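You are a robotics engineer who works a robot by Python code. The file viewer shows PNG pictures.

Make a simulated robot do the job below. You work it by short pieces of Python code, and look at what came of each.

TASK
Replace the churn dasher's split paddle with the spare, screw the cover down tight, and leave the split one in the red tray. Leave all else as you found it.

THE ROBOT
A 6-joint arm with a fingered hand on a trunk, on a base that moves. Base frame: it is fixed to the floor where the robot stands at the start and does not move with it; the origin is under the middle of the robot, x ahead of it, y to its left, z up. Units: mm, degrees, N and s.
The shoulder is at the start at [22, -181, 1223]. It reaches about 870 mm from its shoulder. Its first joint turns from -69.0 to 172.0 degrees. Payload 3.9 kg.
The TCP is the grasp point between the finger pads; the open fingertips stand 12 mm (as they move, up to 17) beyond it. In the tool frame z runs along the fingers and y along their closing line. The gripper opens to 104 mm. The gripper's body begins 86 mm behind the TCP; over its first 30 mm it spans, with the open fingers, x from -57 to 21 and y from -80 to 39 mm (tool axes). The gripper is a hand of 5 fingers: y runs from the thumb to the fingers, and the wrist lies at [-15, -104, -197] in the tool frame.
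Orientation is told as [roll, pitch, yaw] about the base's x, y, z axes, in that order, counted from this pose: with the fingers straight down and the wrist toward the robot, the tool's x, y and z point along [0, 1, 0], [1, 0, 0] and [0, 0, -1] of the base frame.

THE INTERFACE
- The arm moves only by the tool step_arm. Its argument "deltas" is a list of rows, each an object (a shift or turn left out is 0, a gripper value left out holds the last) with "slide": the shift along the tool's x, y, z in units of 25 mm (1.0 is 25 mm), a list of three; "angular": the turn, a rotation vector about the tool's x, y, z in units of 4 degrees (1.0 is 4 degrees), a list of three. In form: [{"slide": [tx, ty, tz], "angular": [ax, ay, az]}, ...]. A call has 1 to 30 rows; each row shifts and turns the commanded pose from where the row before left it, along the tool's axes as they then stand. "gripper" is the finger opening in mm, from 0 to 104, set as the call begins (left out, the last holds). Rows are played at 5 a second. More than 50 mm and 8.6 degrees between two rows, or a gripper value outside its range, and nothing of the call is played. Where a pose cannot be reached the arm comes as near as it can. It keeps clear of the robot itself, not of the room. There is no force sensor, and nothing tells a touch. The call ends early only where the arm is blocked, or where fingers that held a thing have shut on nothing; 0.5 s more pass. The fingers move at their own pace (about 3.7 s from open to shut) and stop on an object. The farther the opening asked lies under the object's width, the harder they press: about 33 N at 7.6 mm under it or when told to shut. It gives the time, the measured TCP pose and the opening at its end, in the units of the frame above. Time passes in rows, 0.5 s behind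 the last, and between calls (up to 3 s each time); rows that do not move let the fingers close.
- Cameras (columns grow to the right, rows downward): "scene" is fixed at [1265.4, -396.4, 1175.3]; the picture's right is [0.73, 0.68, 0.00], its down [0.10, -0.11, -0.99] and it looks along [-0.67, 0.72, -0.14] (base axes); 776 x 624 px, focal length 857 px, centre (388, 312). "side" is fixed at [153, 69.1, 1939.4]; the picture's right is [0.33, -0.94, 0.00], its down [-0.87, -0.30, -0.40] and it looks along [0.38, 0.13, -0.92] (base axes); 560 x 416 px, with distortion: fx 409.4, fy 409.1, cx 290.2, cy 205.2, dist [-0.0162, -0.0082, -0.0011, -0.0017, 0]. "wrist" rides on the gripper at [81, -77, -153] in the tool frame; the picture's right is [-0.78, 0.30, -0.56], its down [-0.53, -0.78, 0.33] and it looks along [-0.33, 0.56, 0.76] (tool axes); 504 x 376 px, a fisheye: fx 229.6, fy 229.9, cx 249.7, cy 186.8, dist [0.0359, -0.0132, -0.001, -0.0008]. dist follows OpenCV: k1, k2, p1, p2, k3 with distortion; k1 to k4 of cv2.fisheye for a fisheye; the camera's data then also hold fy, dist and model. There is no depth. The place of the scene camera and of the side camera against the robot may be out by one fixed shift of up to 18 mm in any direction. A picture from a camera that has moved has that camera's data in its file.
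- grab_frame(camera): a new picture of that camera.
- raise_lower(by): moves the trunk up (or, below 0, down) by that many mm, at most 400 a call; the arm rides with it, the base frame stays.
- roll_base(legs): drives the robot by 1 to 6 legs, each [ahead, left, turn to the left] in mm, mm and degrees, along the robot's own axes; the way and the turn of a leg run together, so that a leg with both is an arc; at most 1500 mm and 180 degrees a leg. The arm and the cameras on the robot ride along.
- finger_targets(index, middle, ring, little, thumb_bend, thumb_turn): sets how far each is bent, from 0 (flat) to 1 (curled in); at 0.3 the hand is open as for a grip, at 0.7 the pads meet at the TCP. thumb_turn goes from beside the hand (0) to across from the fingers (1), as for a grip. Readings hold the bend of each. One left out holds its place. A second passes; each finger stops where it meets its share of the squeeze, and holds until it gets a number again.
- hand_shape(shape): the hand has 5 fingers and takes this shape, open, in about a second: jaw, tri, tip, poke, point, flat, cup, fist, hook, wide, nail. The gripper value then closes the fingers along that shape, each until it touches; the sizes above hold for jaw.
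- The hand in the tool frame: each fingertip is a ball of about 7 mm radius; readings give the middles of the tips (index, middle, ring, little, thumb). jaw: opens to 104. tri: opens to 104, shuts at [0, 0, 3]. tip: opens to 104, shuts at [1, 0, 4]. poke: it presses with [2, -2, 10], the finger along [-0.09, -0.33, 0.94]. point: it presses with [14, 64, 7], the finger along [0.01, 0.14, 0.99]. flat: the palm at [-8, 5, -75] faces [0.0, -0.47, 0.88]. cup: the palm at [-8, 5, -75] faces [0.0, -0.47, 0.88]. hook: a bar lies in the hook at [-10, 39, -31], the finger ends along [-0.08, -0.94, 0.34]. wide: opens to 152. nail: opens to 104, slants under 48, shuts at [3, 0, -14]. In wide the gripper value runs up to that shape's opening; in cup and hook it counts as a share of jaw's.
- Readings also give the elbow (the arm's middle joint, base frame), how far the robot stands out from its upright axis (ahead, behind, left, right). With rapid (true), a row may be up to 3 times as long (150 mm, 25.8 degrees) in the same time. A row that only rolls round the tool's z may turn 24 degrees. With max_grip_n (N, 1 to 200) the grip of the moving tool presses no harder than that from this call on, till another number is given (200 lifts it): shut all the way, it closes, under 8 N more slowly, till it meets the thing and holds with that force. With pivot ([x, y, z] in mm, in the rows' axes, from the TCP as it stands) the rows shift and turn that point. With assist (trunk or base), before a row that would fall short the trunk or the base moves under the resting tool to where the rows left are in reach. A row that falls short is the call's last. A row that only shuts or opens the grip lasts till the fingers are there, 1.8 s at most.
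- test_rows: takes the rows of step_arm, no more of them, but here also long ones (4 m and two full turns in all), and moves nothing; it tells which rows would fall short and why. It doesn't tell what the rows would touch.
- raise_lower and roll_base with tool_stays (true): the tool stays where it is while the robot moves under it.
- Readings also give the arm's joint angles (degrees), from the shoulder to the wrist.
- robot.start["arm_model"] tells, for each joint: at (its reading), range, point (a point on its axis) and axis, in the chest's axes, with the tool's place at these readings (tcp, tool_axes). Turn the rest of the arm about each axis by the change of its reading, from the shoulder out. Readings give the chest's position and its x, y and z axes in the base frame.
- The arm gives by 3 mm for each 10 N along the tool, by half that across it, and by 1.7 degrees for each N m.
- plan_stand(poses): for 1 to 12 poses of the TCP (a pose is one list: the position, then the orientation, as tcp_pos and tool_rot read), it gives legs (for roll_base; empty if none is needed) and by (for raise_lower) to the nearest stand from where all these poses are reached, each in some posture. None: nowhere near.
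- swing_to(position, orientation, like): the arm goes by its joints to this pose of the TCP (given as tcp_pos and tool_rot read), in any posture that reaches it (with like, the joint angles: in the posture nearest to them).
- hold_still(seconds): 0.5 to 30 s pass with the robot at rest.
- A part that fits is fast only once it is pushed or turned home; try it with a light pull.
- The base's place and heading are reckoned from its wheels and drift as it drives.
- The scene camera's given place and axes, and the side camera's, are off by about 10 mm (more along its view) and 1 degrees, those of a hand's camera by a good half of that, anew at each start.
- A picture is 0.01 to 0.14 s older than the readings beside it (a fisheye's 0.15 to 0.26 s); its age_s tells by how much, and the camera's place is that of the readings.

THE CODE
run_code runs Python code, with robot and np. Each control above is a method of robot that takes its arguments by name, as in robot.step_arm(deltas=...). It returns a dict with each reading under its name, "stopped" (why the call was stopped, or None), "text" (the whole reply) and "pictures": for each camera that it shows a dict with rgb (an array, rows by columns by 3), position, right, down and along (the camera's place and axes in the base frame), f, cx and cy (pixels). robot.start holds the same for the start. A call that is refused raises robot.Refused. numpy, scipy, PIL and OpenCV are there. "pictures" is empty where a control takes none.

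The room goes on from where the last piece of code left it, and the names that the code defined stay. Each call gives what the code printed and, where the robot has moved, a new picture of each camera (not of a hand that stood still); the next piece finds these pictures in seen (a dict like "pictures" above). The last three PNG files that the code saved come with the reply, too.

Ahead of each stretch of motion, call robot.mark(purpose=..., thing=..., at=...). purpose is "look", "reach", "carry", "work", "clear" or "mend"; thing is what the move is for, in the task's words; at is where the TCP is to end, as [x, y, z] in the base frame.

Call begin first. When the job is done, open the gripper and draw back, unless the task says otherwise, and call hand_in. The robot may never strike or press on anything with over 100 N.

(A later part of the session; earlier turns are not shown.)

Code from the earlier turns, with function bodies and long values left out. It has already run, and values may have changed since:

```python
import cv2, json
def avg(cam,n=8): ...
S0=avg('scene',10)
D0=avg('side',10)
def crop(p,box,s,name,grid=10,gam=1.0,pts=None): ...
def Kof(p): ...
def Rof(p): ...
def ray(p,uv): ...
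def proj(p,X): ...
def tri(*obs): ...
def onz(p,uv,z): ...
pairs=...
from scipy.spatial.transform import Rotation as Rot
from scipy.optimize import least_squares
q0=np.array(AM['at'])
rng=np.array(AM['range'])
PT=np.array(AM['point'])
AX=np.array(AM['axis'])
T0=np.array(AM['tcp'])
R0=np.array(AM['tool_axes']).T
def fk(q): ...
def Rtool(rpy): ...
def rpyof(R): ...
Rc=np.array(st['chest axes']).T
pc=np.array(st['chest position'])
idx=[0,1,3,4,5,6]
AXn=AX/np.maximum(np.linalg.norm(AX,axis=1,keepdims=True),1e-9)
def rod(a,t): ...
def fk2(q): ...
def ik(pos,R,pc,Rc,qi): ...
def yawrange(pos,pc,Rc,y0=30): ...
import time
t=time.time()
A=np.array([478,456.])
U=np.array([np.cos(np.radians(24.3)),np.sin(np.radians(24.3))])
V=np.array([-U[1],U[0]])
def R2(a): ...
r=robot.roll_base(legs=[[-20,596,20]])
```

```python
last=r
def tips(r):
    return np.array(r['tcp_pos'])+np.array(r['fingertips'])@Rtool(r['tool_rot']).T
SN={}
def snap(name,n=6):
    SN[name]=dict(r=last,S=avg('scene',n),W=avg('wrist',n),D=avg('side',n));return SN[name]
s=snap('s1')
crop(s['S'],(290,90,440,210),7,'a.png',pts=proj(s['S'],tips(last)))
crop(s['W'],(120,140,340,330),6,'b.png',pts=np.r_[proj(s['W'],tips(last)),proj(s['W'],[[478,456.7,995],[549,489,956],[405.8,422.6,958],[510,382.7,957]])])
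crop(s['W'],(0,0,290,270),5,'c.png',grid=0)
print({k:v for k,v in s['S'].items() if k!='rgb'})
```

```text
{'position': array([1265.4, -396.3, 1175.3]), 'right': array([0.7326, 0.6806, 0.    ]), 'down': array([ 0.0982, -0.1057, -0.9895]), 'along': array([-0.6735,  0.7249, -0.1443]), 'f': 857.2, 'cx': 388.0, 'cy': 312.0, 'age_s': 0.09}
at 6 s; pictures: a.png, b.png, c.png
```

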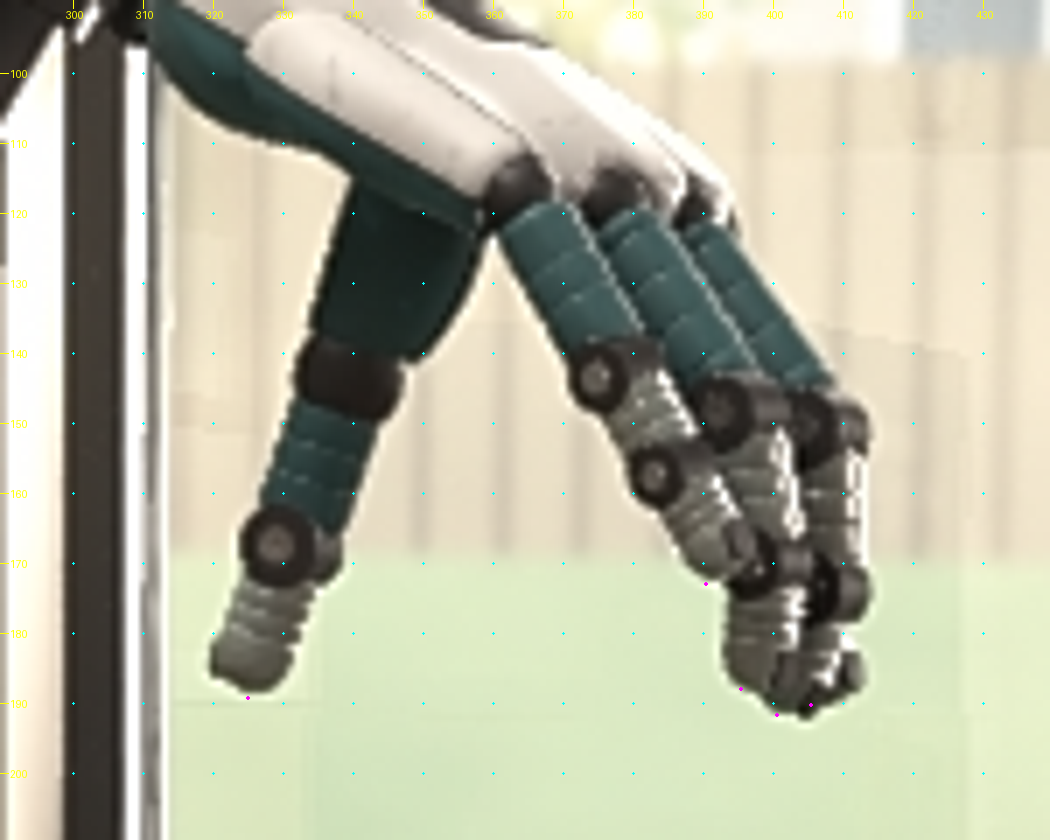

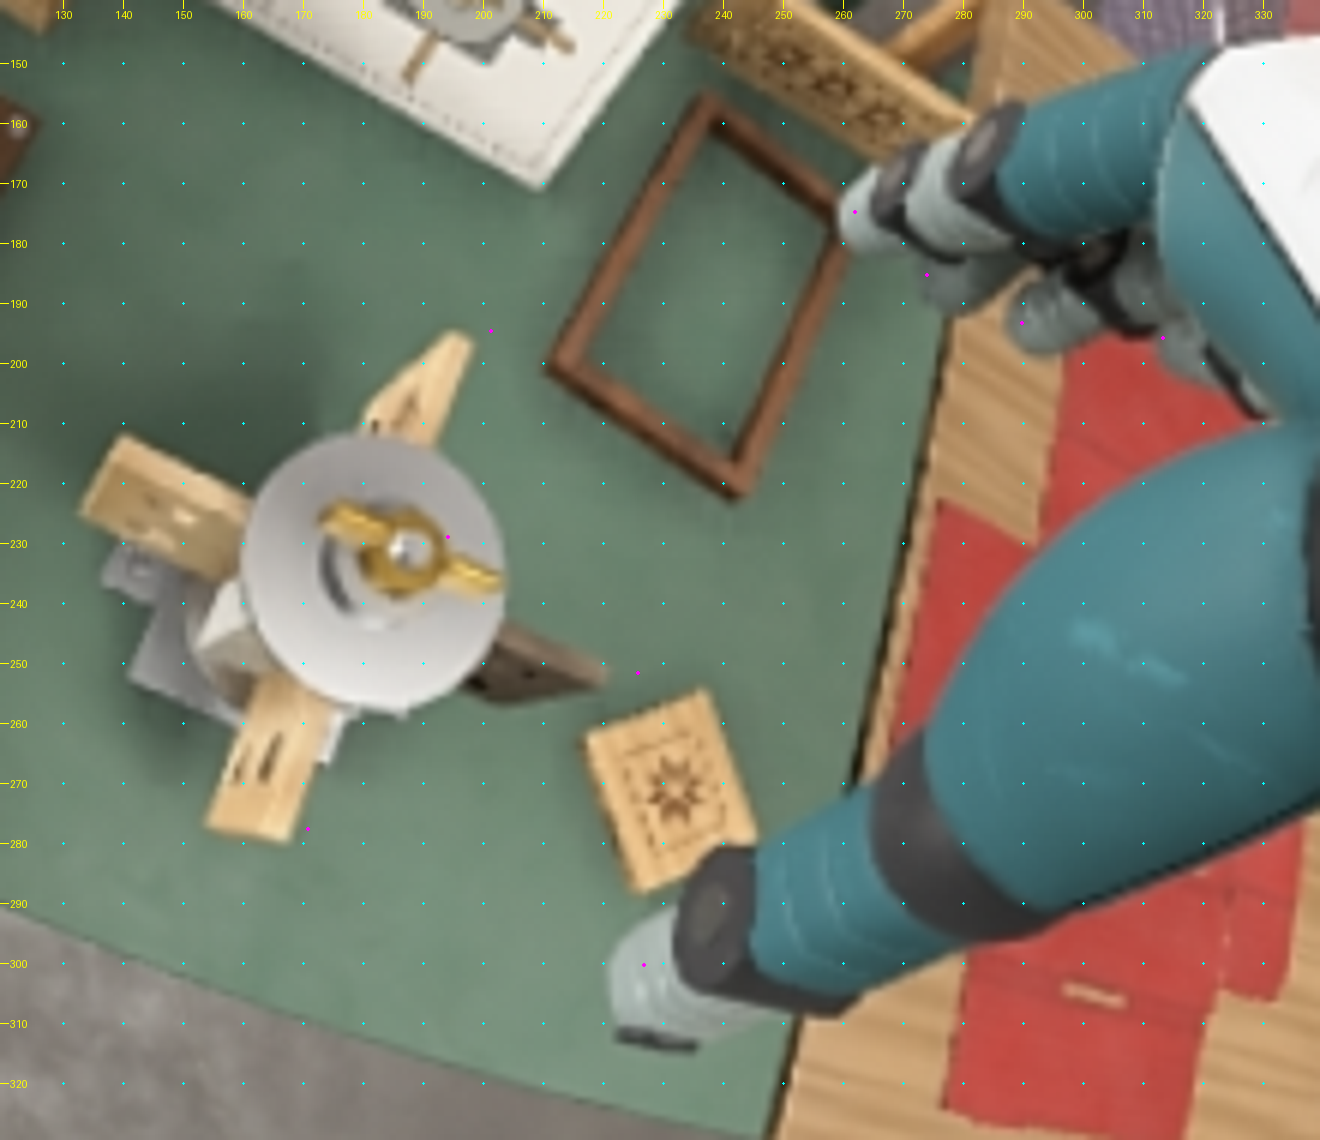

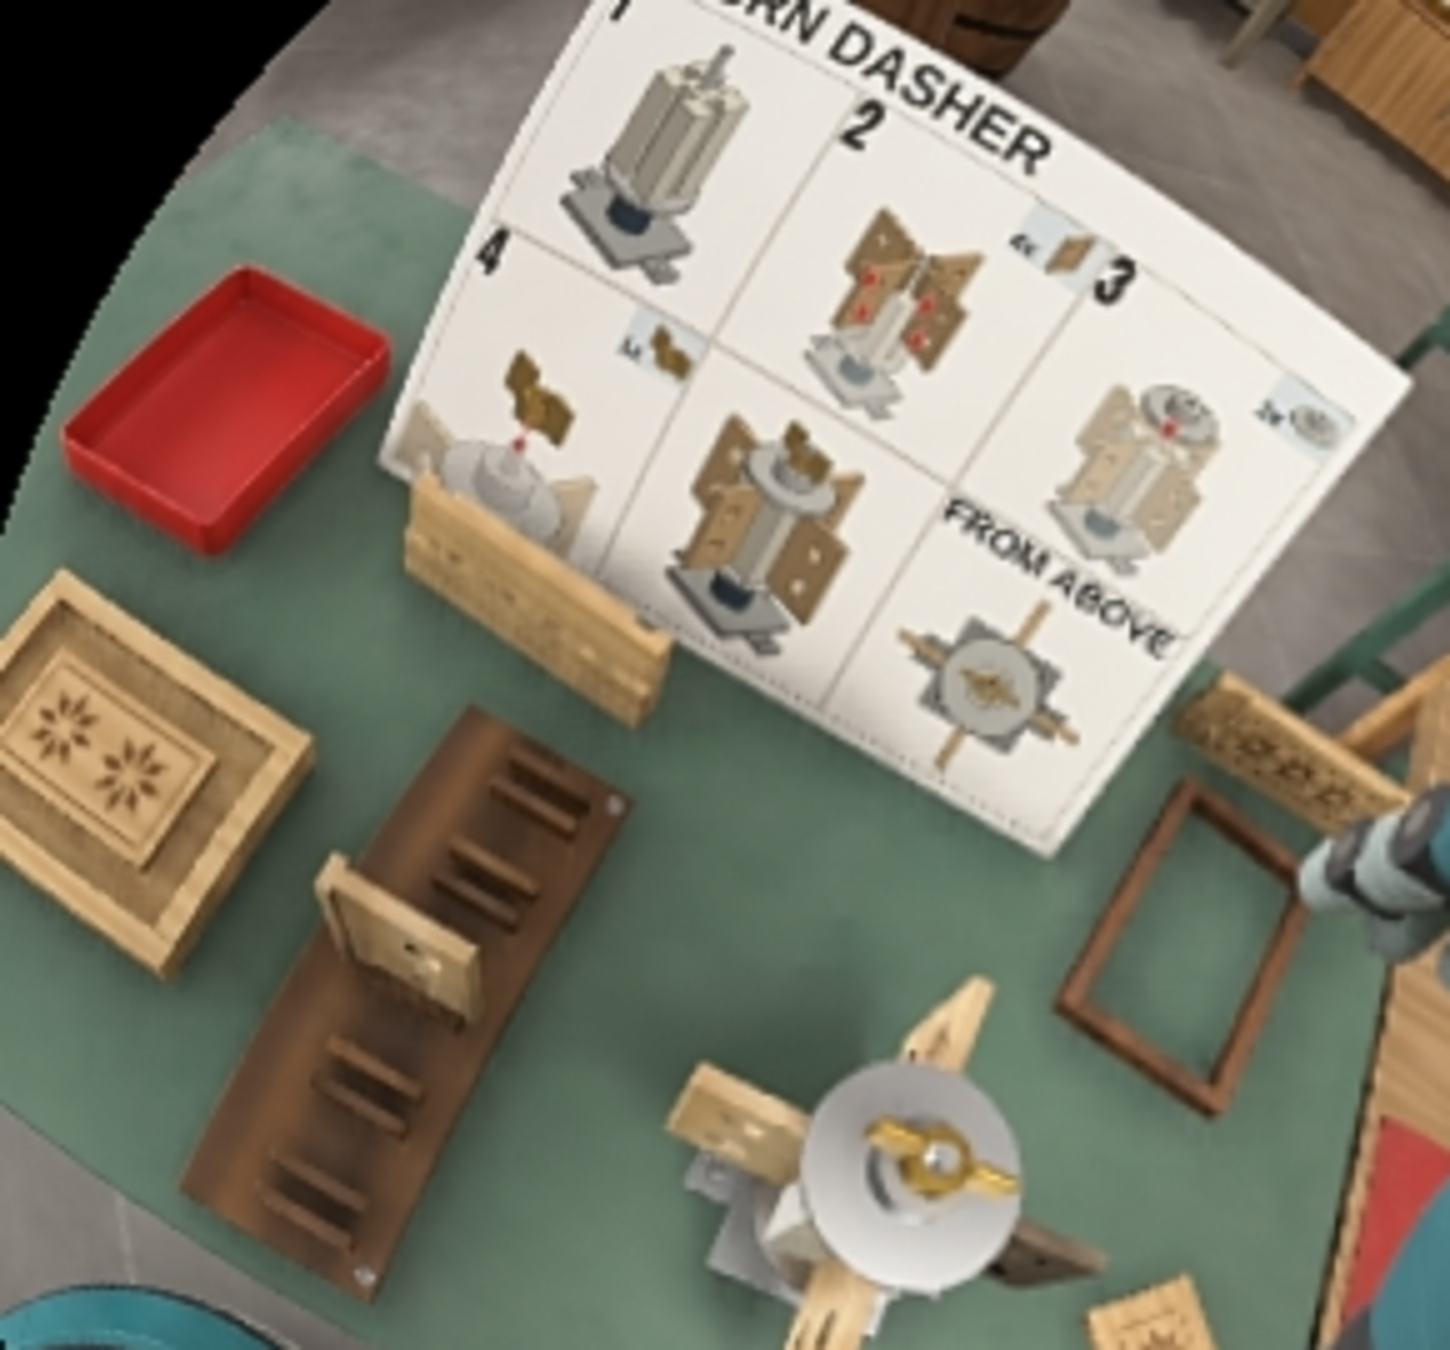

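```python
from scipy.spatial.transform import Slerp
CMD=dict(p=np.array(last['tcp_pos'],float),R=Rtool(last['tool_rot']))
def sync():
    CMD['p']=np.array(last['tcp_pos'],float);CMD['R']=Rtool(last['tool_rot'])
def rows_for(wps,step=25,astep=7,pivot=None):
    pv=np.zeros(3) if pivot is None else np.array(pivot,float)
    p,R=CMD['p'].copy(),CMD['R'].copy();rows=[]
    for w in wps:
        P1=np.array(w[0],float);R1=Rtool(w[1]) if np.ndim(w[1])==1 else w[1]
        s=w[2] if len(w)>2 else step
        P0=p+R@pv;Rs=R.copy();rv=Rot.from_matrix(Rs.T@R1).as_rotvec()
        n=max(1,int(np.ceil(max(np.linalg.norm(P1-P0)/s,np.degrees(np.linalg.norm(rv))/astep))))
        for i in range(1,n+1):
            Ri=Rs@Rot.from_rotvec(rv*i/n).as_matrix();pi=P0+(P1-P0)*i/n-Ri@pv
            rows.append({'slide':[float(x) for x in R.T@(pi-p)/25],'angular':[float(x) for x in np.degrees(rv/n)/4]});p,R=pi,Ri
    return rows,p,R
def show(r):
    print('t',r['t'],'pos',r['tcp_pos'],'rot',r['tool_rot'],'gap',r['finger_gap'],'stopped',r['stopped'],'| cmd',CMD['p'].round(1),rpyof(CMD['R']).round(1))
    print('  q',r['joint angles'],'tips',r['fingertips'],'chest',r['chest position'])
def go(wps,step=25,astep=7,pivot=None,wait=0,**kw):
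    global last
    rows,p,R=rows_for(wps,step,astep,pivot);rows+=[{'slide':[0,0,0]}]*wait
    for i in range(0,len(rows),30):
        last=robot.step_arm(deltas=rows[i:i+30],**kw)
        if last['stopped']:
            print('STOPPED',last['text']);sync();return last
    CMD['p'],CMD['R']=p,R;show(last);return last
def test(wps,step=60,astep=20,pivot=None):
    rows,p,R=rows_for(wps,step,astep,pivot);print(len(rows),robot.test_rows(deltas=rows)['text'])
W=SN['s1']['W']
a=onz(W,(173.5,225),990);b=onz(W,(203,236.5),990);print(a,b,np.linalg.norm(a-b),np.degrees(np.arctan2(*(a-b)[1::-1]))-90,onz(W,(187.5,230.8),989))
robot.mark(purpose='reach',thing='wing nut',at=[472,464,1050])
last=robot.hand_shape(shape='tri');show(last)
go([([472,464,1050],[0,0,27])],step=15,gripper=50)
s=snap('s2')
crop(s['S'],(320,200,460,370),6,'a.png',pts=proj(s['S'],tips(last)))
crop(s['W'],(120,140,340,330),6,'b.png',pts=proj(s['W'],tips(last)))
```

```text
[458.3 482.3 990. ] [482.8 437.7 990. ] 50.886245685843264 28.78119627017925 [469.8 461.1 989. ]
t 6.8 pos [439.6, 443.7, 1174.3] rot [0.0, 0.1, 20.1] gap 102.1 stopped None | cmd [ 439.8  443.4 1174.1] [ 0.   0.1 20.1]
  q [34.8, 27.7, 0.0, 121.8, 30.9, -115.6, 15.7] tips [[9.1, 57.8, 3.7], [-8.7, 59.0, 3.8], [-25.5, -6.6, -53.1], [-36.2, -8.7, -56.8], [-0.5, -58.4, 2.0]] chest [-145.0, 566.6, 1334.3]
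t 9.9 pos [469.4, 466.5, 1051.9] rot [0.2, -0.1, 26.8] gap 49.7 stopped None | cmd [ 472.  464. 1050.] [ 0.  0. 27.]
  q [23.7, 21.7, 0.0, 110.6, 25.2, -95.5, 2.5] tips [[8.4, 31.6, 4.7], [-9.6, 32.7, 4.7], [-24.8, -7.0, -56.1], [-35.8, -8.2, -62.3], [-0.2, -33.6, 3.1]] chest [-145.2, 566.9, 1334.3]
at 10 s; pictures: scene, wrist, side, a.png, b.png
```

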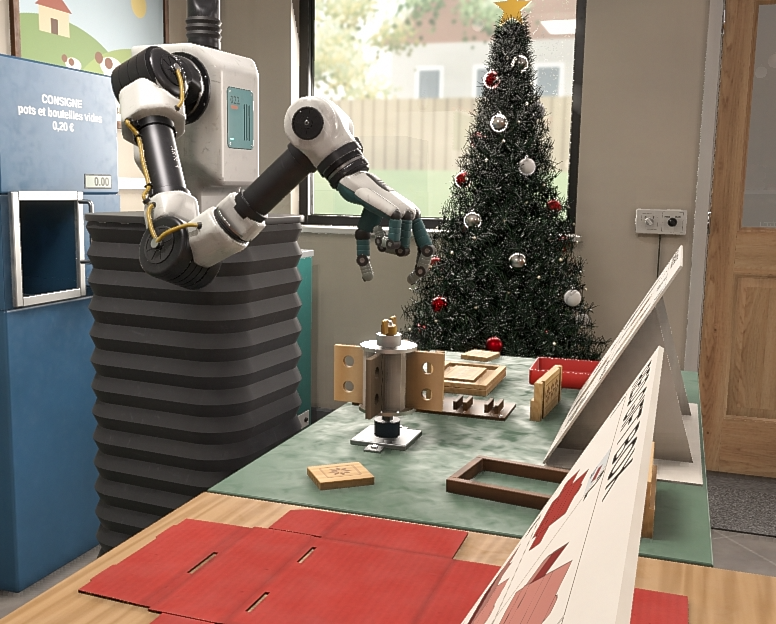

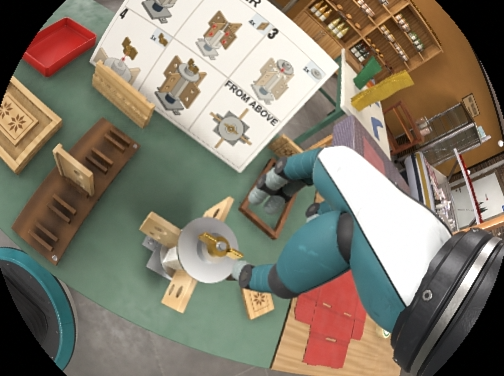

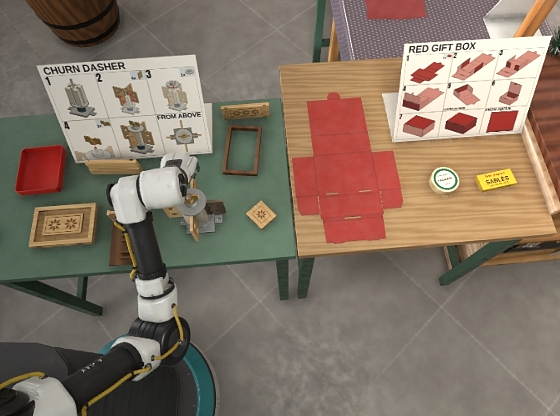

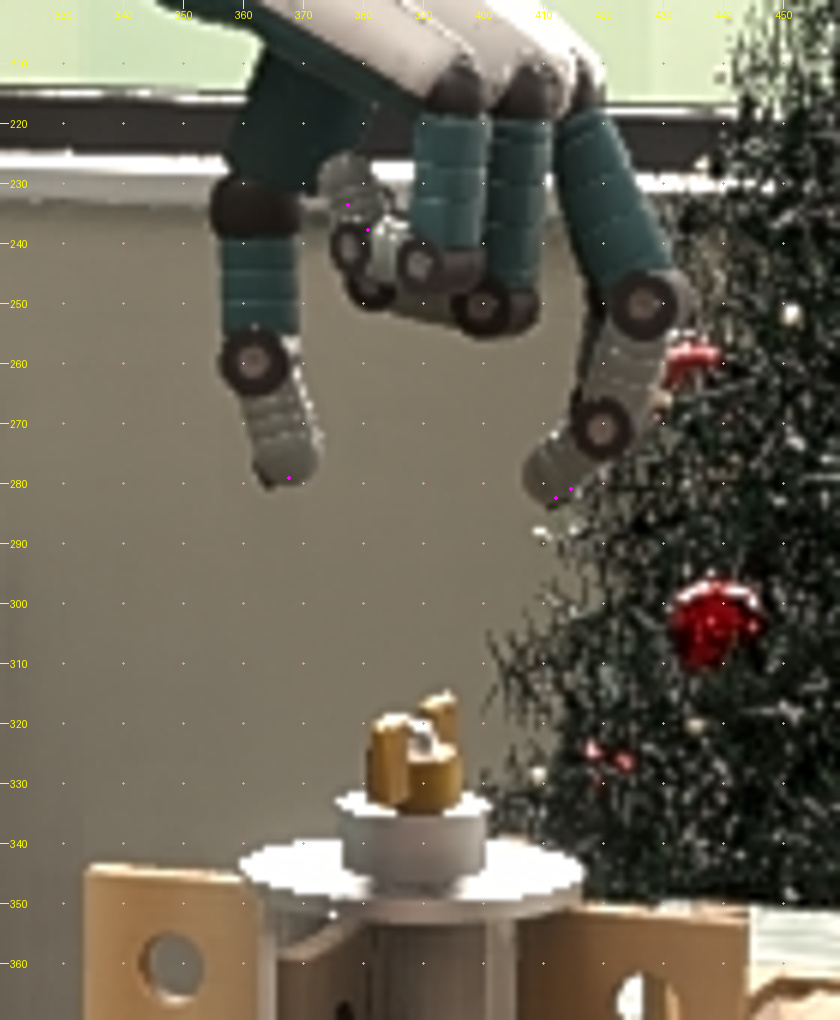

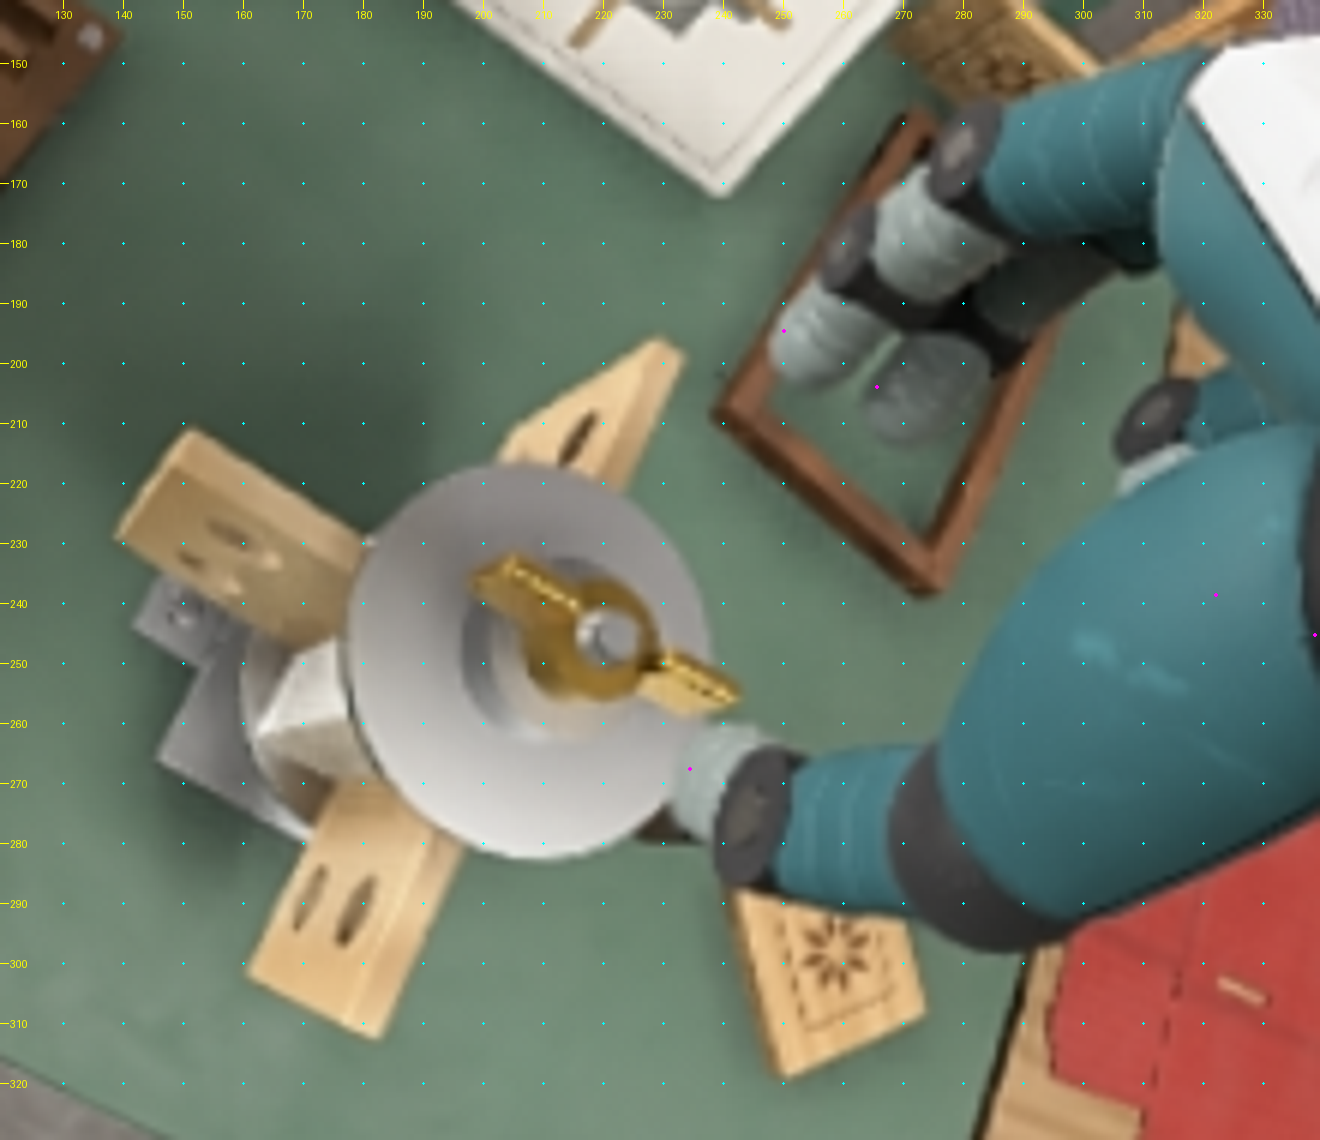

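```python
def pose(r): return np.array(r['tcp_pos'],float),Rtool(r['tool_rot'])
for k in SN:
    p_,R_=pose(SN[k]['r']);W=SN[k]['W'];print(R_.T@(W['position']-p_),(Rof(W)@R_).round(4).tolist())
def corr(p,x):
    q=dict(p);R=Rof(p);u,_,vt=np.linalg.svd(R);R=u@vt
    q['position']=np.array(p['position'])+R.T@x[:3]
    R2_=Rot.from_rotvec(np.radians(x[3:6])).as_matrix()@R
    q['right'],q['down'],q['along']=R2_;return q
OBS=[] # (cam, snap, name, uv)
for k,(a,b) in pairs.items():
    if k in('frame_nr','frame_nl','nearpad_bot','cover','splitbot'):continue
    OBS+=[('S','s1',k,a),('D','s1',k,b)]
OBS=[o for o in OBS if o[2]!='stamp_r' or o[0]!='S']+[('S','s1','stamp_r',(320,483.3))]
for k,uv in dict(studtop=(187.8,230.8),farpad_top=(196.5,195.3),nearpad_top=(165.3,279.5),nearbotL=(153.7,277),lefttop=(139,213.5),leftbot=(132.7,224.7),splittop=(220.3,252.3),stamp_f=(237,254.2),stamp_l=(217,261.7),stamp_n=(226,288.5),frNL=(210.3,200.5),frNR=(243,223.2),signR=(209.5,171),baseNL=(141,252)).items():OBS.append(('W','s1',k,uv))
for k,uv in dict(studtop=(221,245.3),farpad_top=(231.3,197.2),nearpad_top=(180,312),nearbotL=(160.5,301.5),lefttop=(149.8,213),leftbot=(138.5,229),stamp_r=(274,308),stamp_n=(250.3,319.3),frNL=(237.8,208.3),frNR=(275.3,239.3),signR=(239.3,172.6),baseNL=(145.5,266),rack_fr=(140,145.7)).items():OBS.append(('W','s2',k,uv))
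OBS+=[('W','s1','rack_fr',(126.5,159.5)),('D','s1','lefttop',(160.2,204.5)),('D','s1','leftbot',(169,217.5)),('D','s1','signR',(211.8,152.3)),('S','s1','signR',(543,462.5)),('S','s1','frNR',(446,490.5)),('D','s1','frNR',(256.7,175))]
TIP=[('W','s2',0,(255.5,196.2)),('W','s2',1,(270.9,206.1)),('W','s2',4,(240.3,269.7)),('W','s1',4,(231,301.5)),('S','s2',4,(367,275)),('S','s2',1,(411.7,278.7)),('S','s1',4,(325.7,183)),('S','s1',3,(391,167.7))]
def bundle(OBS,TIP,ps=0.7,verbose=True):
    names=sorted({o[2] for o in OBS});sn=sorted({o[1] for o in OBS if o[0]=='W'}|{o[1] for o in TIP})
    X0=np.array([tri(*[(SN[o[1]][o[0]],o[3]) for o in OBS if o[2]==n])[0] for n in names])
    ci={'W':0,'S':1,'D':2};ns=len(sn)
    def f(x):
        C=x[:18].reshape(3,6);E=x[18:18+6*ns].reshape(-1,6);X=x[18+6*ns:].reshape(-1,3);res=[];cams={}
        for c,s_,n,uv in OBS:
            if (c,s_) not in cams:cams[c,s_]=corr(SN[s_][c],C[ci[c]])
            Y=X[names.index(n)]
            if c=='W':
                e=E[sn.index(s_)];t0=np.array(SN[s_]['r']['tcp_pos']);Y=Y-e[:3]-np.cross(np.radians(e[3:]),Y-t0)
            res+=list((proj(cams[c,s_],Y)[0]-uv)/0.5)
        for c,s_,i,uv in TIP:
            if (c,s_) not in cams:cams[c,s_]=corr(SN[s_][c],C[ci[c]])
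            Y=tips(SN[s_]['r'])[i]+(0 if c=='W' else E[sn.index(s_)][:3])
            res+=list((proj(cams[c,s_],Y)[0]-uv)/0.5)
        return np.r_[res,C[0]/[4,4,5,.5,.5,.5],C[1]/[15,15,20,1,1,1],C[2]/[15,15,20,1,1,1],(E/[ps,ps,ps,.12,.12,.12]).ravel()]
    r_=least_squares(f,np.r_[np.zeros(18+6*ns),X0.ravel()],loss='soft_l1',f_scale=2,x_scale='jac',max_nfev=30)
    x=r_.x;C=x[:18].reshape(3,6);E=x[18:18+6*ns].reshape(-1,6);X=dict(zip(names,x[18+6*ns:].reshape(-1,3)))
    sd=np.sqrt(np.diag(np.linalg.inv(r_.jac.T@r_.jac)))[18+6*ns:].reshape(-1,3)
    if verbose:
        print(C.round(2));print(dict(zip(sn,E.round(2).tolist())))
        for n,s_ in zip(names,sd):print(n,X[n].round(1),s_.round(1))
        rr=r_.fun[:2*len(OBS+TIP)].reshape(-1,2)*.5
        print('rms',rr.std(),[(o[:3],e.round(1).tolist()) for o,e in zip(OBS+TIP,rr) if np.abs(e).max()>.8])
    return C,dict(zip(sn,E)),X
np.set_printoptions(suppress=True,linewidth=160)
C,E,X=bundle(OBS,TIP)
crop(SN['s2']['W'],(185,222,250,272),18,'b.png',grid=5)
crop(SN['s2']['S'],(370,308,410,352),22,'a.png',grid=5)
```

```text
[  82.85521087  -75.36747129 -153.1686923 ] [[-0.7759, 0.2964, -0.5569], [-0.5354, -0.7762, 0.3328], [-0.3338, 0.5563, 0.761]]
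[  80.04620271  -75.74766528 -152.35395182] [[-0.7757, 0.2987, -0.5559], [-0.5361, -0.7767, 0.3306], [-0.3331, 0.5545, 0.7626]]
[[-4.61 -1.5  -0.15 -0.03 -0.02  0.4 ]
 [18.63 -2.25  9.05  0.38  0.89  0.68]
 [-8.88 -2.07  5.06  0.48 -0.09  0.98]]
{'s1': [0.2, -0.33, 0.18, -0.1, 0.05, -0.01], 's2': [-0.22, 0.28, -0.19, 0.1, -0.1, -0.05]}
baseNL [415.  481.6 834.3] [ 5.9  2.8 38.6]
base_nr [450.6 408.4 824.5] [2.  2.  1.9]
bolt [491.6 413.6 825.2] [1.9 2.  1.9]
farpad_top [541.  496.  948.4] [1.3 1.2 1.3]
frNL [642.9 461.9 800.5] [11.   2.6 16.9]
frNR [662.5 360.4 821.4] [2.1 2.2 2.2]
leftbot [432.8 532.6 864.6] [1.8 1.7 5.3]
lefttop [435.6 534.2 950.7] [1.7 1.3 4.9]
nearbotL [397.  429.8 858.8] [ 2.4  3.6 16.4]
nearpad_top [397.4 427.5 948.7] [1.1 1.2 1.3]
rack_fl [483.  751.1 819.6] [2.3 3.  2.9]
rack_fr [523.2 664.8 820.7] [1.8 2.1 2.4]
signR [685.9 524.1 821.6] [2.1 2.1 2.2]
splittop [503.  390.1 948.6] [1.4 1.3 1.3]
stamp_f [585.1 319.2 828.8] [2.1 2.1 2.1]
stamp_l [531.5 345.4 828.2] [1.9 1.9 2. ]
stamp_n [501.9 285.6 828.9] [2.  1.9 2. ]
stamp_r [556.4 259.2 828.2] [2.2 2.2 2.2]
studtop [469.1 463.3 986.7] [1.  1.  1.1]
rms 0.30159091665642307 [(('S', 's1', 'studtop'), [-1.0, 0.2]), (('D', 's1', 'stamp_l'), [-0.4, -0.9]), (('D', 's1', 'frNR'), [1.0, -0.0]), (('W', 's1', 4), [1.3, 0.6])]
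at 10 s; pictures: b.png, a.png
```

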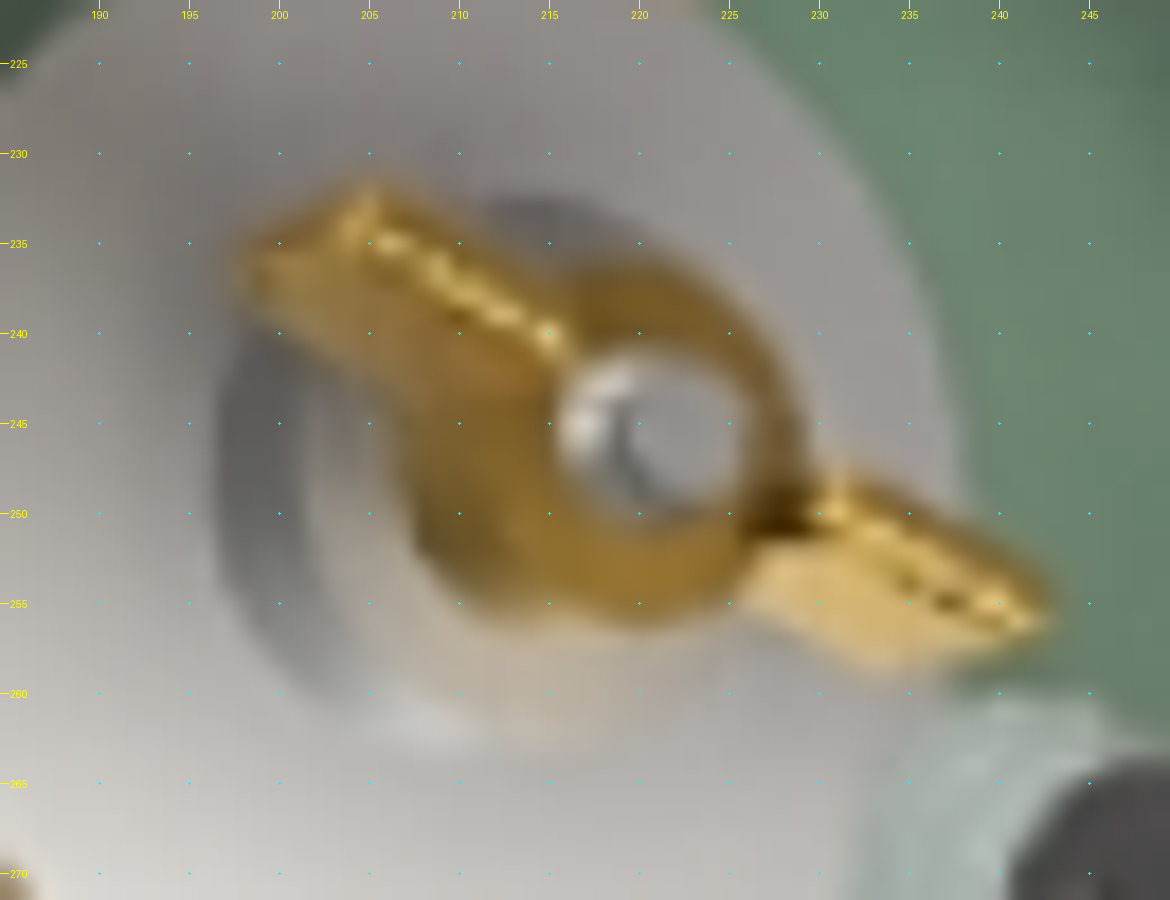

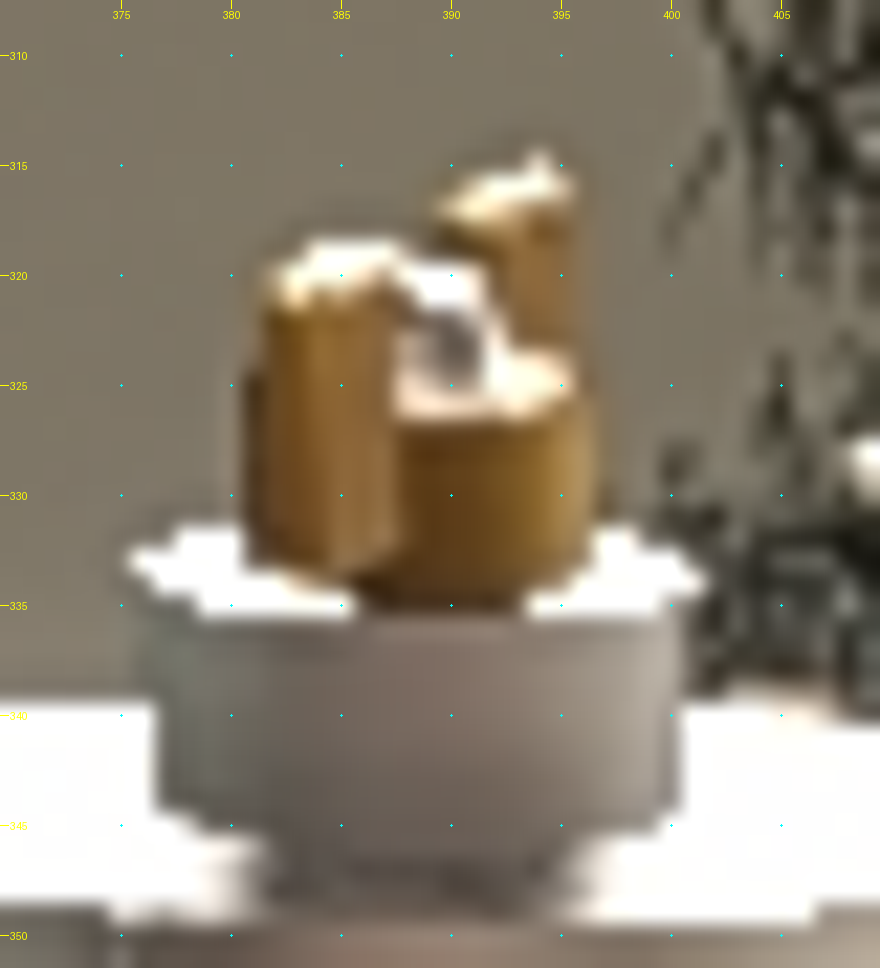

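```python
for i in range(4):
    g=robot.grab_frame(camera='wrist');print(g.keys(),g['text'],g['pictures']['wrist']['position'],g['pictures']['wrist']['along'])
print(last['pictures'].keys())
for nm,w in[('last',last['pictures'].get('wrist')),('s2',SN['s2']['W']),('seen',seen.get('wrist'))]:
    if w: print(nm,w['position'],w['right'],w['along'])
print(robot.test_rows(deltas=[{'slide':[0,0,0]}]))
print(last['text'])
```

```text
dict_keys(['stopped', 'text', 'taken', 'pictures']) taken [ 365.7  503.2 1204.4] [ 0.6451 -0.0443 -0.7628]
dict_keys(['stopped', 'text', 'taken', 'pictures']) taken [ 365.7  503.2 1204.4] [ 0.6451 -0.0443 -0.7628]
dict_keys(['stopped', 'text', 'taken', 'pictures']) taken [ 365.7  503.2 1204.4] [ 0.6451 -0.0443 -0.7628]
dict_keys(['stopped', 'text', 'taken', 'pictures']) taken [ 365.7  503.2 1204.4] [ 0.6451 -0.0443 -0.7628]
dict_keys([])
s2 [ 365.7  503.2 1204.4] [ 0.6164 -0.5599  0.5537] [ 0.6451 -0.0443 -0.7628]
seen [ 365.7  503.2 1204.4] [ 0.6164 -0.5599  0.5537] [ 0.6451 -0.0443 -0.7628]
{'stopped': None, 'text': 'every row is in reach\nfingertips at the last pose, as now bent (base frame): [[495.0, 488.0, 1048.0], [503.0, 472.0, 1048.0], [476.0, 440.0, 1108.0], [480.0, 430.0, 1114.0], [441.0, 451.0, 1049.0]]', 'every row is in reach': '', 'fingertips at the last pose, as now bent (base frame)': [[495.0, 488.0, 1048.0], [503.0, 472.0, 1048.0], [476.0, 440.0, 1108.0], [480.0, 430.0, 1114.0], [441.0, 451.0, 1049.0]], 'pictures': {}}
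t: 9.9
tcp_pos: [469.4, 466.5, 1051.9]
tool_rot: [0.2, -0.1, 26.8]
finger_gap: 49.7
shape: tri
bend: [0.51, 0.51, 0.95, 0.96, 0.51, 1.0]
fingertips: [[8.4, 31.6, 4.7], [-9.6, 32.7, 4.7], [-24.8, -7.0, -56.1], [-35.8, -8.2, -62.3], [-0.2, -33.6, 3.1]]
joint angles: [23.7, 21.7, 0.0, 110.6, 25.2, -95.5, 2.5]
elbow: [134.6, 350.9, 1063.8]
joints allow a turn about the tool's z of: [100.0, -70.0]
trunk travel left (down, up): [-437.0, 20.0]
robot x, y, heading: [-116.6, 584.7, 19.9]
stands out: [581.0, 287.0, 289.0, 379.0]
chest position: [-145.2, 566.9, 1334.3]
chest axes: [[0.9392, 0.3435, -0.0024], [-0.3435, 0.9392, 0.0027], [0.0032, -0.0018, 1.0]]
at 10 s; pictures: scene, wrist, side
```

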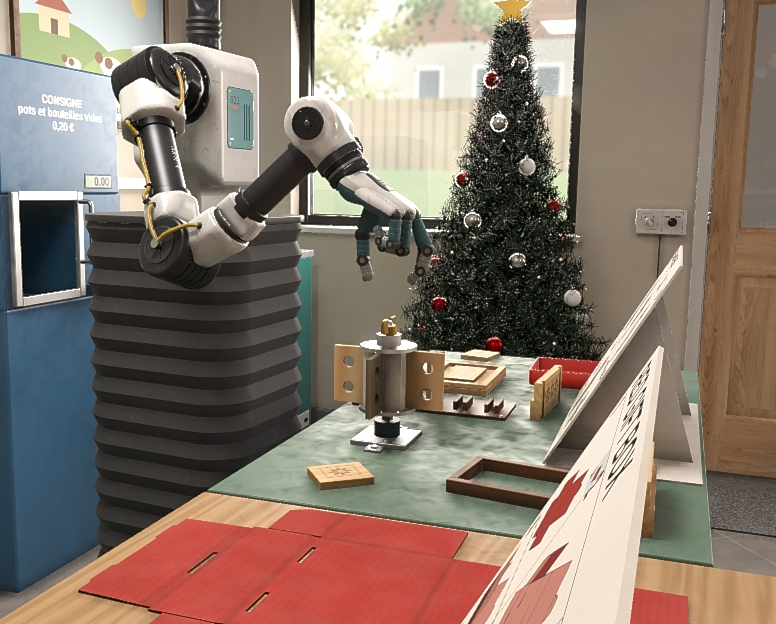

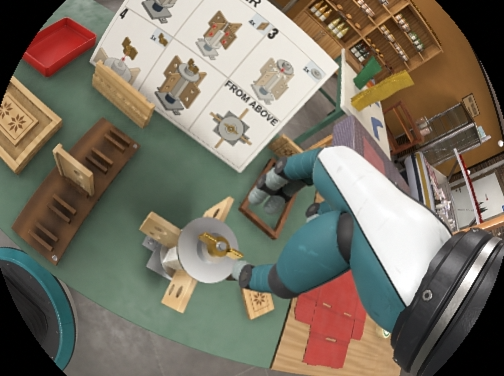

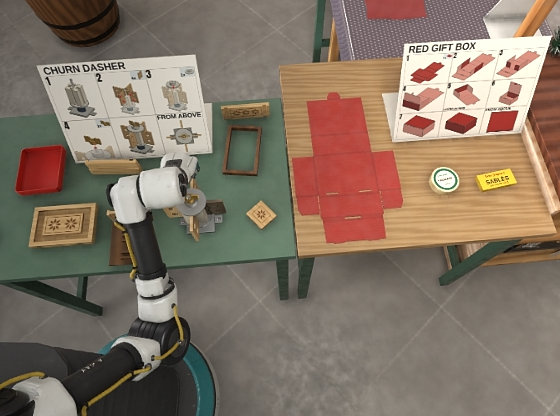

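```python
Mp0=np.array([81,-76.6,-152.7]);MR0=np.array([[-0.7758,0.2975,-0.5564],[-0.5357,-0.7765,0.3317],[-0.3335,0.5554,0.7618]]);u_,_,vt_=np.linalg.svd(MR0);MR0=u_@vt_
def campose(W):
    u_,_,vt_=np.linalg.svd(Rof(W).T@MR0);R=u_@vt_;return np.array(W['position'])-R@Mp0,R
def meanpose(s):
    p1,R1=pose(s['r']);p2,R2_=campose(s['W'])
    return (p1+p2)/2,Rot.from_matrix([R1,R2_]).mean().as_matrix()
def camW(s,p,R,c):
    q=dict(s['W']);q['position']=p+R@Mp0;q['right'],q['down'],q['along']=MR0@R.T;return corr(q,c)
def epose(s,e):
    if 'mp' not in s:s['mp']=meanpose(s)
    p,R=s['mp'];return p+e[:3],Rot.from_rotvec(np.radians(e[3:])).as_matrix()@R
def bundle(OBS,TIP,ps=0.8,verbose=True):
    names=sorted({o[2] for o in OBS});sn=sorted({o[1] for o in OBS if o[0]=='W'}|{o[1] for o in TIP})
    X0=np.array([tri(*[(SN[o[1]][o[0]],o[3]) for o in OBS if o[2]==n])[0] for n in names])
    ci={'W':0,'S':1,'D':2};ns=len(sn)
    def f(x):
        C=x[:18].reshape(3,6);E=x[18:18+6*ns].reshape(-1,6);X=x[18+6*ns:].reshape(-1,3);res=[]
        PS={k:epose(SN[k],E[i]) for i,k in enumerate(sn)}
        cams={'S':corr(S0,C[1]),'D':corr(D0,C[2])};cams.update({k:camW(SN[k],*PS[k],C[0]) for k in sn})
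        for c,s_,n,uv in OBS: res+=list((proj(cams[s_ if c=='W' else c],X[names.index(n)])[0]-uv)/0.5)
        for c,s_,i,uv in TIP:
            Y=PS[s_][0]+PS[s_][1]@np.array(SN[s_]['r']['fingertips'][i])
            res+=list((proj(cams[s_ if c=='W' else c],Y)[0]-uv)/0.5)
        return np.r_[res,C[0]/[4,4,5,.5,.5,.5],C[1]/[15,15,20,1,1,1],C[2]/[15,15,20,1,1,1],(E/[ps,ps,ps,.12,.12,.12]).ravel()]
    r_=least_squares(f,np.r_[np.zeros(18+6*ns),X0.ravel()],loss='soft_l1',f_scale=2,x_scale='jac',max_nfev=30)
    x=r_.x;C=x[:18].reshape(3,6);E=x[18:18+6*ns].reshape(-1,6);X=dict(zip(names,x[18+6*ns:].reshape(-1,3)))
    sd=np.sqrt(np.diag(np.linalg.inv(r_.jac.T@r_.jac)))[18+6*ns:].reshape(-1,3)
    if verbose:
        print(C.round(2));print(dict(zip(sn,E.round(2).tolist())))
        for n,s_ in zip(names,sd):print(n,X[n].round(1),s_.round(1))
        rr=r_.fun[:2*len(OBS+TIP)].reshape(-1,2)*.5
        print('rms',rr.std(),[(o[:3],e.round(1).tolist()) for o,e in zip(OBS+TIP,rr) if np.abs(e).max()>.8])
    return C,dict(zip(sn,E)),X
def setobs(c,s_,n,uv):
    global OBS
    OBS=[o for o in OBS if o[:3]!=(c,s_,n)]+[(c,s_,n,uv)]
setobs('W','s2','studtop',(222.3,245.6));setobs('S','s1','studtop',(388.7,320.4));setobs('W','s1','studtop',(188.2,230.7))
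TIP=[t for t in TIP if t[:3]!=('W','s1',4)]
C,E,X=bundle(OBS,TIP)
p_,R_=epose(SN['s2'],E['s2']);print(p_,rpyof(R_),campose(SN['s2']['W'])[0],campose(SN['s1']['W'])[0])
cw=camW(SN['s2'],p_,R_,C[0]);zt=X['studtop'][2]
a=onz(cw,(204.3,233.3),zt+3);b=onz(cw,(242,255.5),zt+3);wy=np.degrees(np.arctan2(*(a-b)[1::-1]))-90;print(a,b,np.linalg.norm(a-b),wy)
OFF=p_-CMD['p'];print('true - cmd',OFF)
CMD['p']=p_.copy()
PV=np.array([-0.5,0.7,0])
AXY=X['studtop'][:2].copy()
robot.mark(purpose='reach',thing='wing nut',at=[*map(float,AXY),float(zt-5.5)])
go([([*AXY,1010],[0,0,wy]),([*AXY,zt-5.5],[0,0,wy],8)],step=12,pivot=PV,gripper=36)
def cur(s): return camW(s,*meanpose(s),C[0])
def look(name,wb=(190,160,310,280),sb=(345,270,435,360),n=6):
    s=snap(name,n);s['cmd']=(CMD['p'].copy(),CMD['R'].copy());p,R=meanpose(s);T=p+np.array(last['fingertips'])@R.T
    pp,RR=campose(s['W']);print('  campose',pp.round(1),rpyof(RR).round(2))
    crop(s['S'],sb,1000/max(sb[2]-sb[0],sb[3]-sb[1]),'a.png',pts=proj(corr(S0,C[1]),T))
    crop(s['W'],wb,1000/max(wb[2]-wb[0],wb[3]-wb[1]),'b.png',pts=proj(cur(s),np.r_[T,[X['studtop']]]))
    return s
s=look('s3')
```

```text
[[-4.36 -1.25  1.45 -0.08 -0.12 -0.01]
 [15.4   0.95  7.79  0.23  0.69  0.65]
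 [-8.94 -0.44  7.31  0.43 -0.08  0.65]]
{'s1': [0.01, -0.17, 0.1, -0.02, 0.05, 0.0], 's2': [-0.03, 0.11, -0.08, 0.02, -0.05, -0.04]}
baseNL [417.3 481.9 827.2] [ 5.8  2.7 37.1]
base_nr [451.2 408.8 824.4] [2.  2.1 2. ]
bolt [492.3 413.9 825. ] [2.  2.1 2. ]
farpad_top [542.1 495.6 948.2] [1.3 1.2 1.4]
frNL [643.2 461.6 801.6] [10.9  2.6 16.6]
frNR [663.  360.  820.8] [2.2 2.2 2.2]
leftbot [434.3 533.  864.5] [1.9 1.7 5.3]
lefttop [436.8 534.2 950.8] [1.7 1.4 4.8]
nearbotL [398.3 430.  855.3] [ 2.5  3.6 16.1]
nearpad_top [398.1 428.1 948.6] [1.2 1.2 1.3]
rack_fl [485.4 750.7 820.4] [2.4 3.1 3.1]
rack_fr [525.3 664.5 821.2] [1.9 2.2 2.5]
signR [687.3 523.3 821.5] [2.1 2.1 2.3]
splittop [503.4 390.1 948.4] [1.4 1.4 1.4]
stamp_f [585.2 319.3 828.1] [2.1 2.1 2.1]
stamp_l [531.8 345.6 827.8] [2. 2. 2.]
stamp_n [501.8 286.1 828.3] [2.  2.  2.1]
stamp_r [556.2 259.4 827.5] [2.2 2.2 2.2]
studtop [470.1 462.3 987.1] [1.  1.  1.2]
rms 0.2409389728753221 [(('D', 's1', 'stamp_l'), [-0.4, -0.9]), (('D', 's1', 'frNR'), [1.0, -0.1])]
[ 469.87001658  466.36508428 1051.5815305 ] [ 0.19974209 -0.1139002  26.77882098] [ 470.40418853  466.0064205  1051.43098174] [ 440.5076076   445.58920693 1174.68088568]
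[460.2 484.1 990.1] [480.6 440.2 990.1] 48.408367045377645 24.92393896915486
true - cmd [-2.12998342  2.36508428  1.5815305 ]
t 12.0 pos [471.1, 461.7, 982.7] rot [0.0, 0.1, 25.3] gap 36.5 stopped None | cmd [469.3 462.5 981.6] [ 0.   0.  24.9]
  q [17.1, 19.3, 0.0, 105.6, 21.1, -84.7, 0.7] tips [[9.0, 25.0, 4.3], [-9.1, 25.9, 4.6], [-24.8, -7.0, -56.1], [-35.8, -8.2, -62.3], [-0.2, -26.3, 2.8]] chest [-145.3, 566.8, 1334.3]
  campose [470.9 462.5 981.8] [-0.11  0.03 25.16]
at 12 s; pictures: scene, wrist, side, a.png, b.png
```

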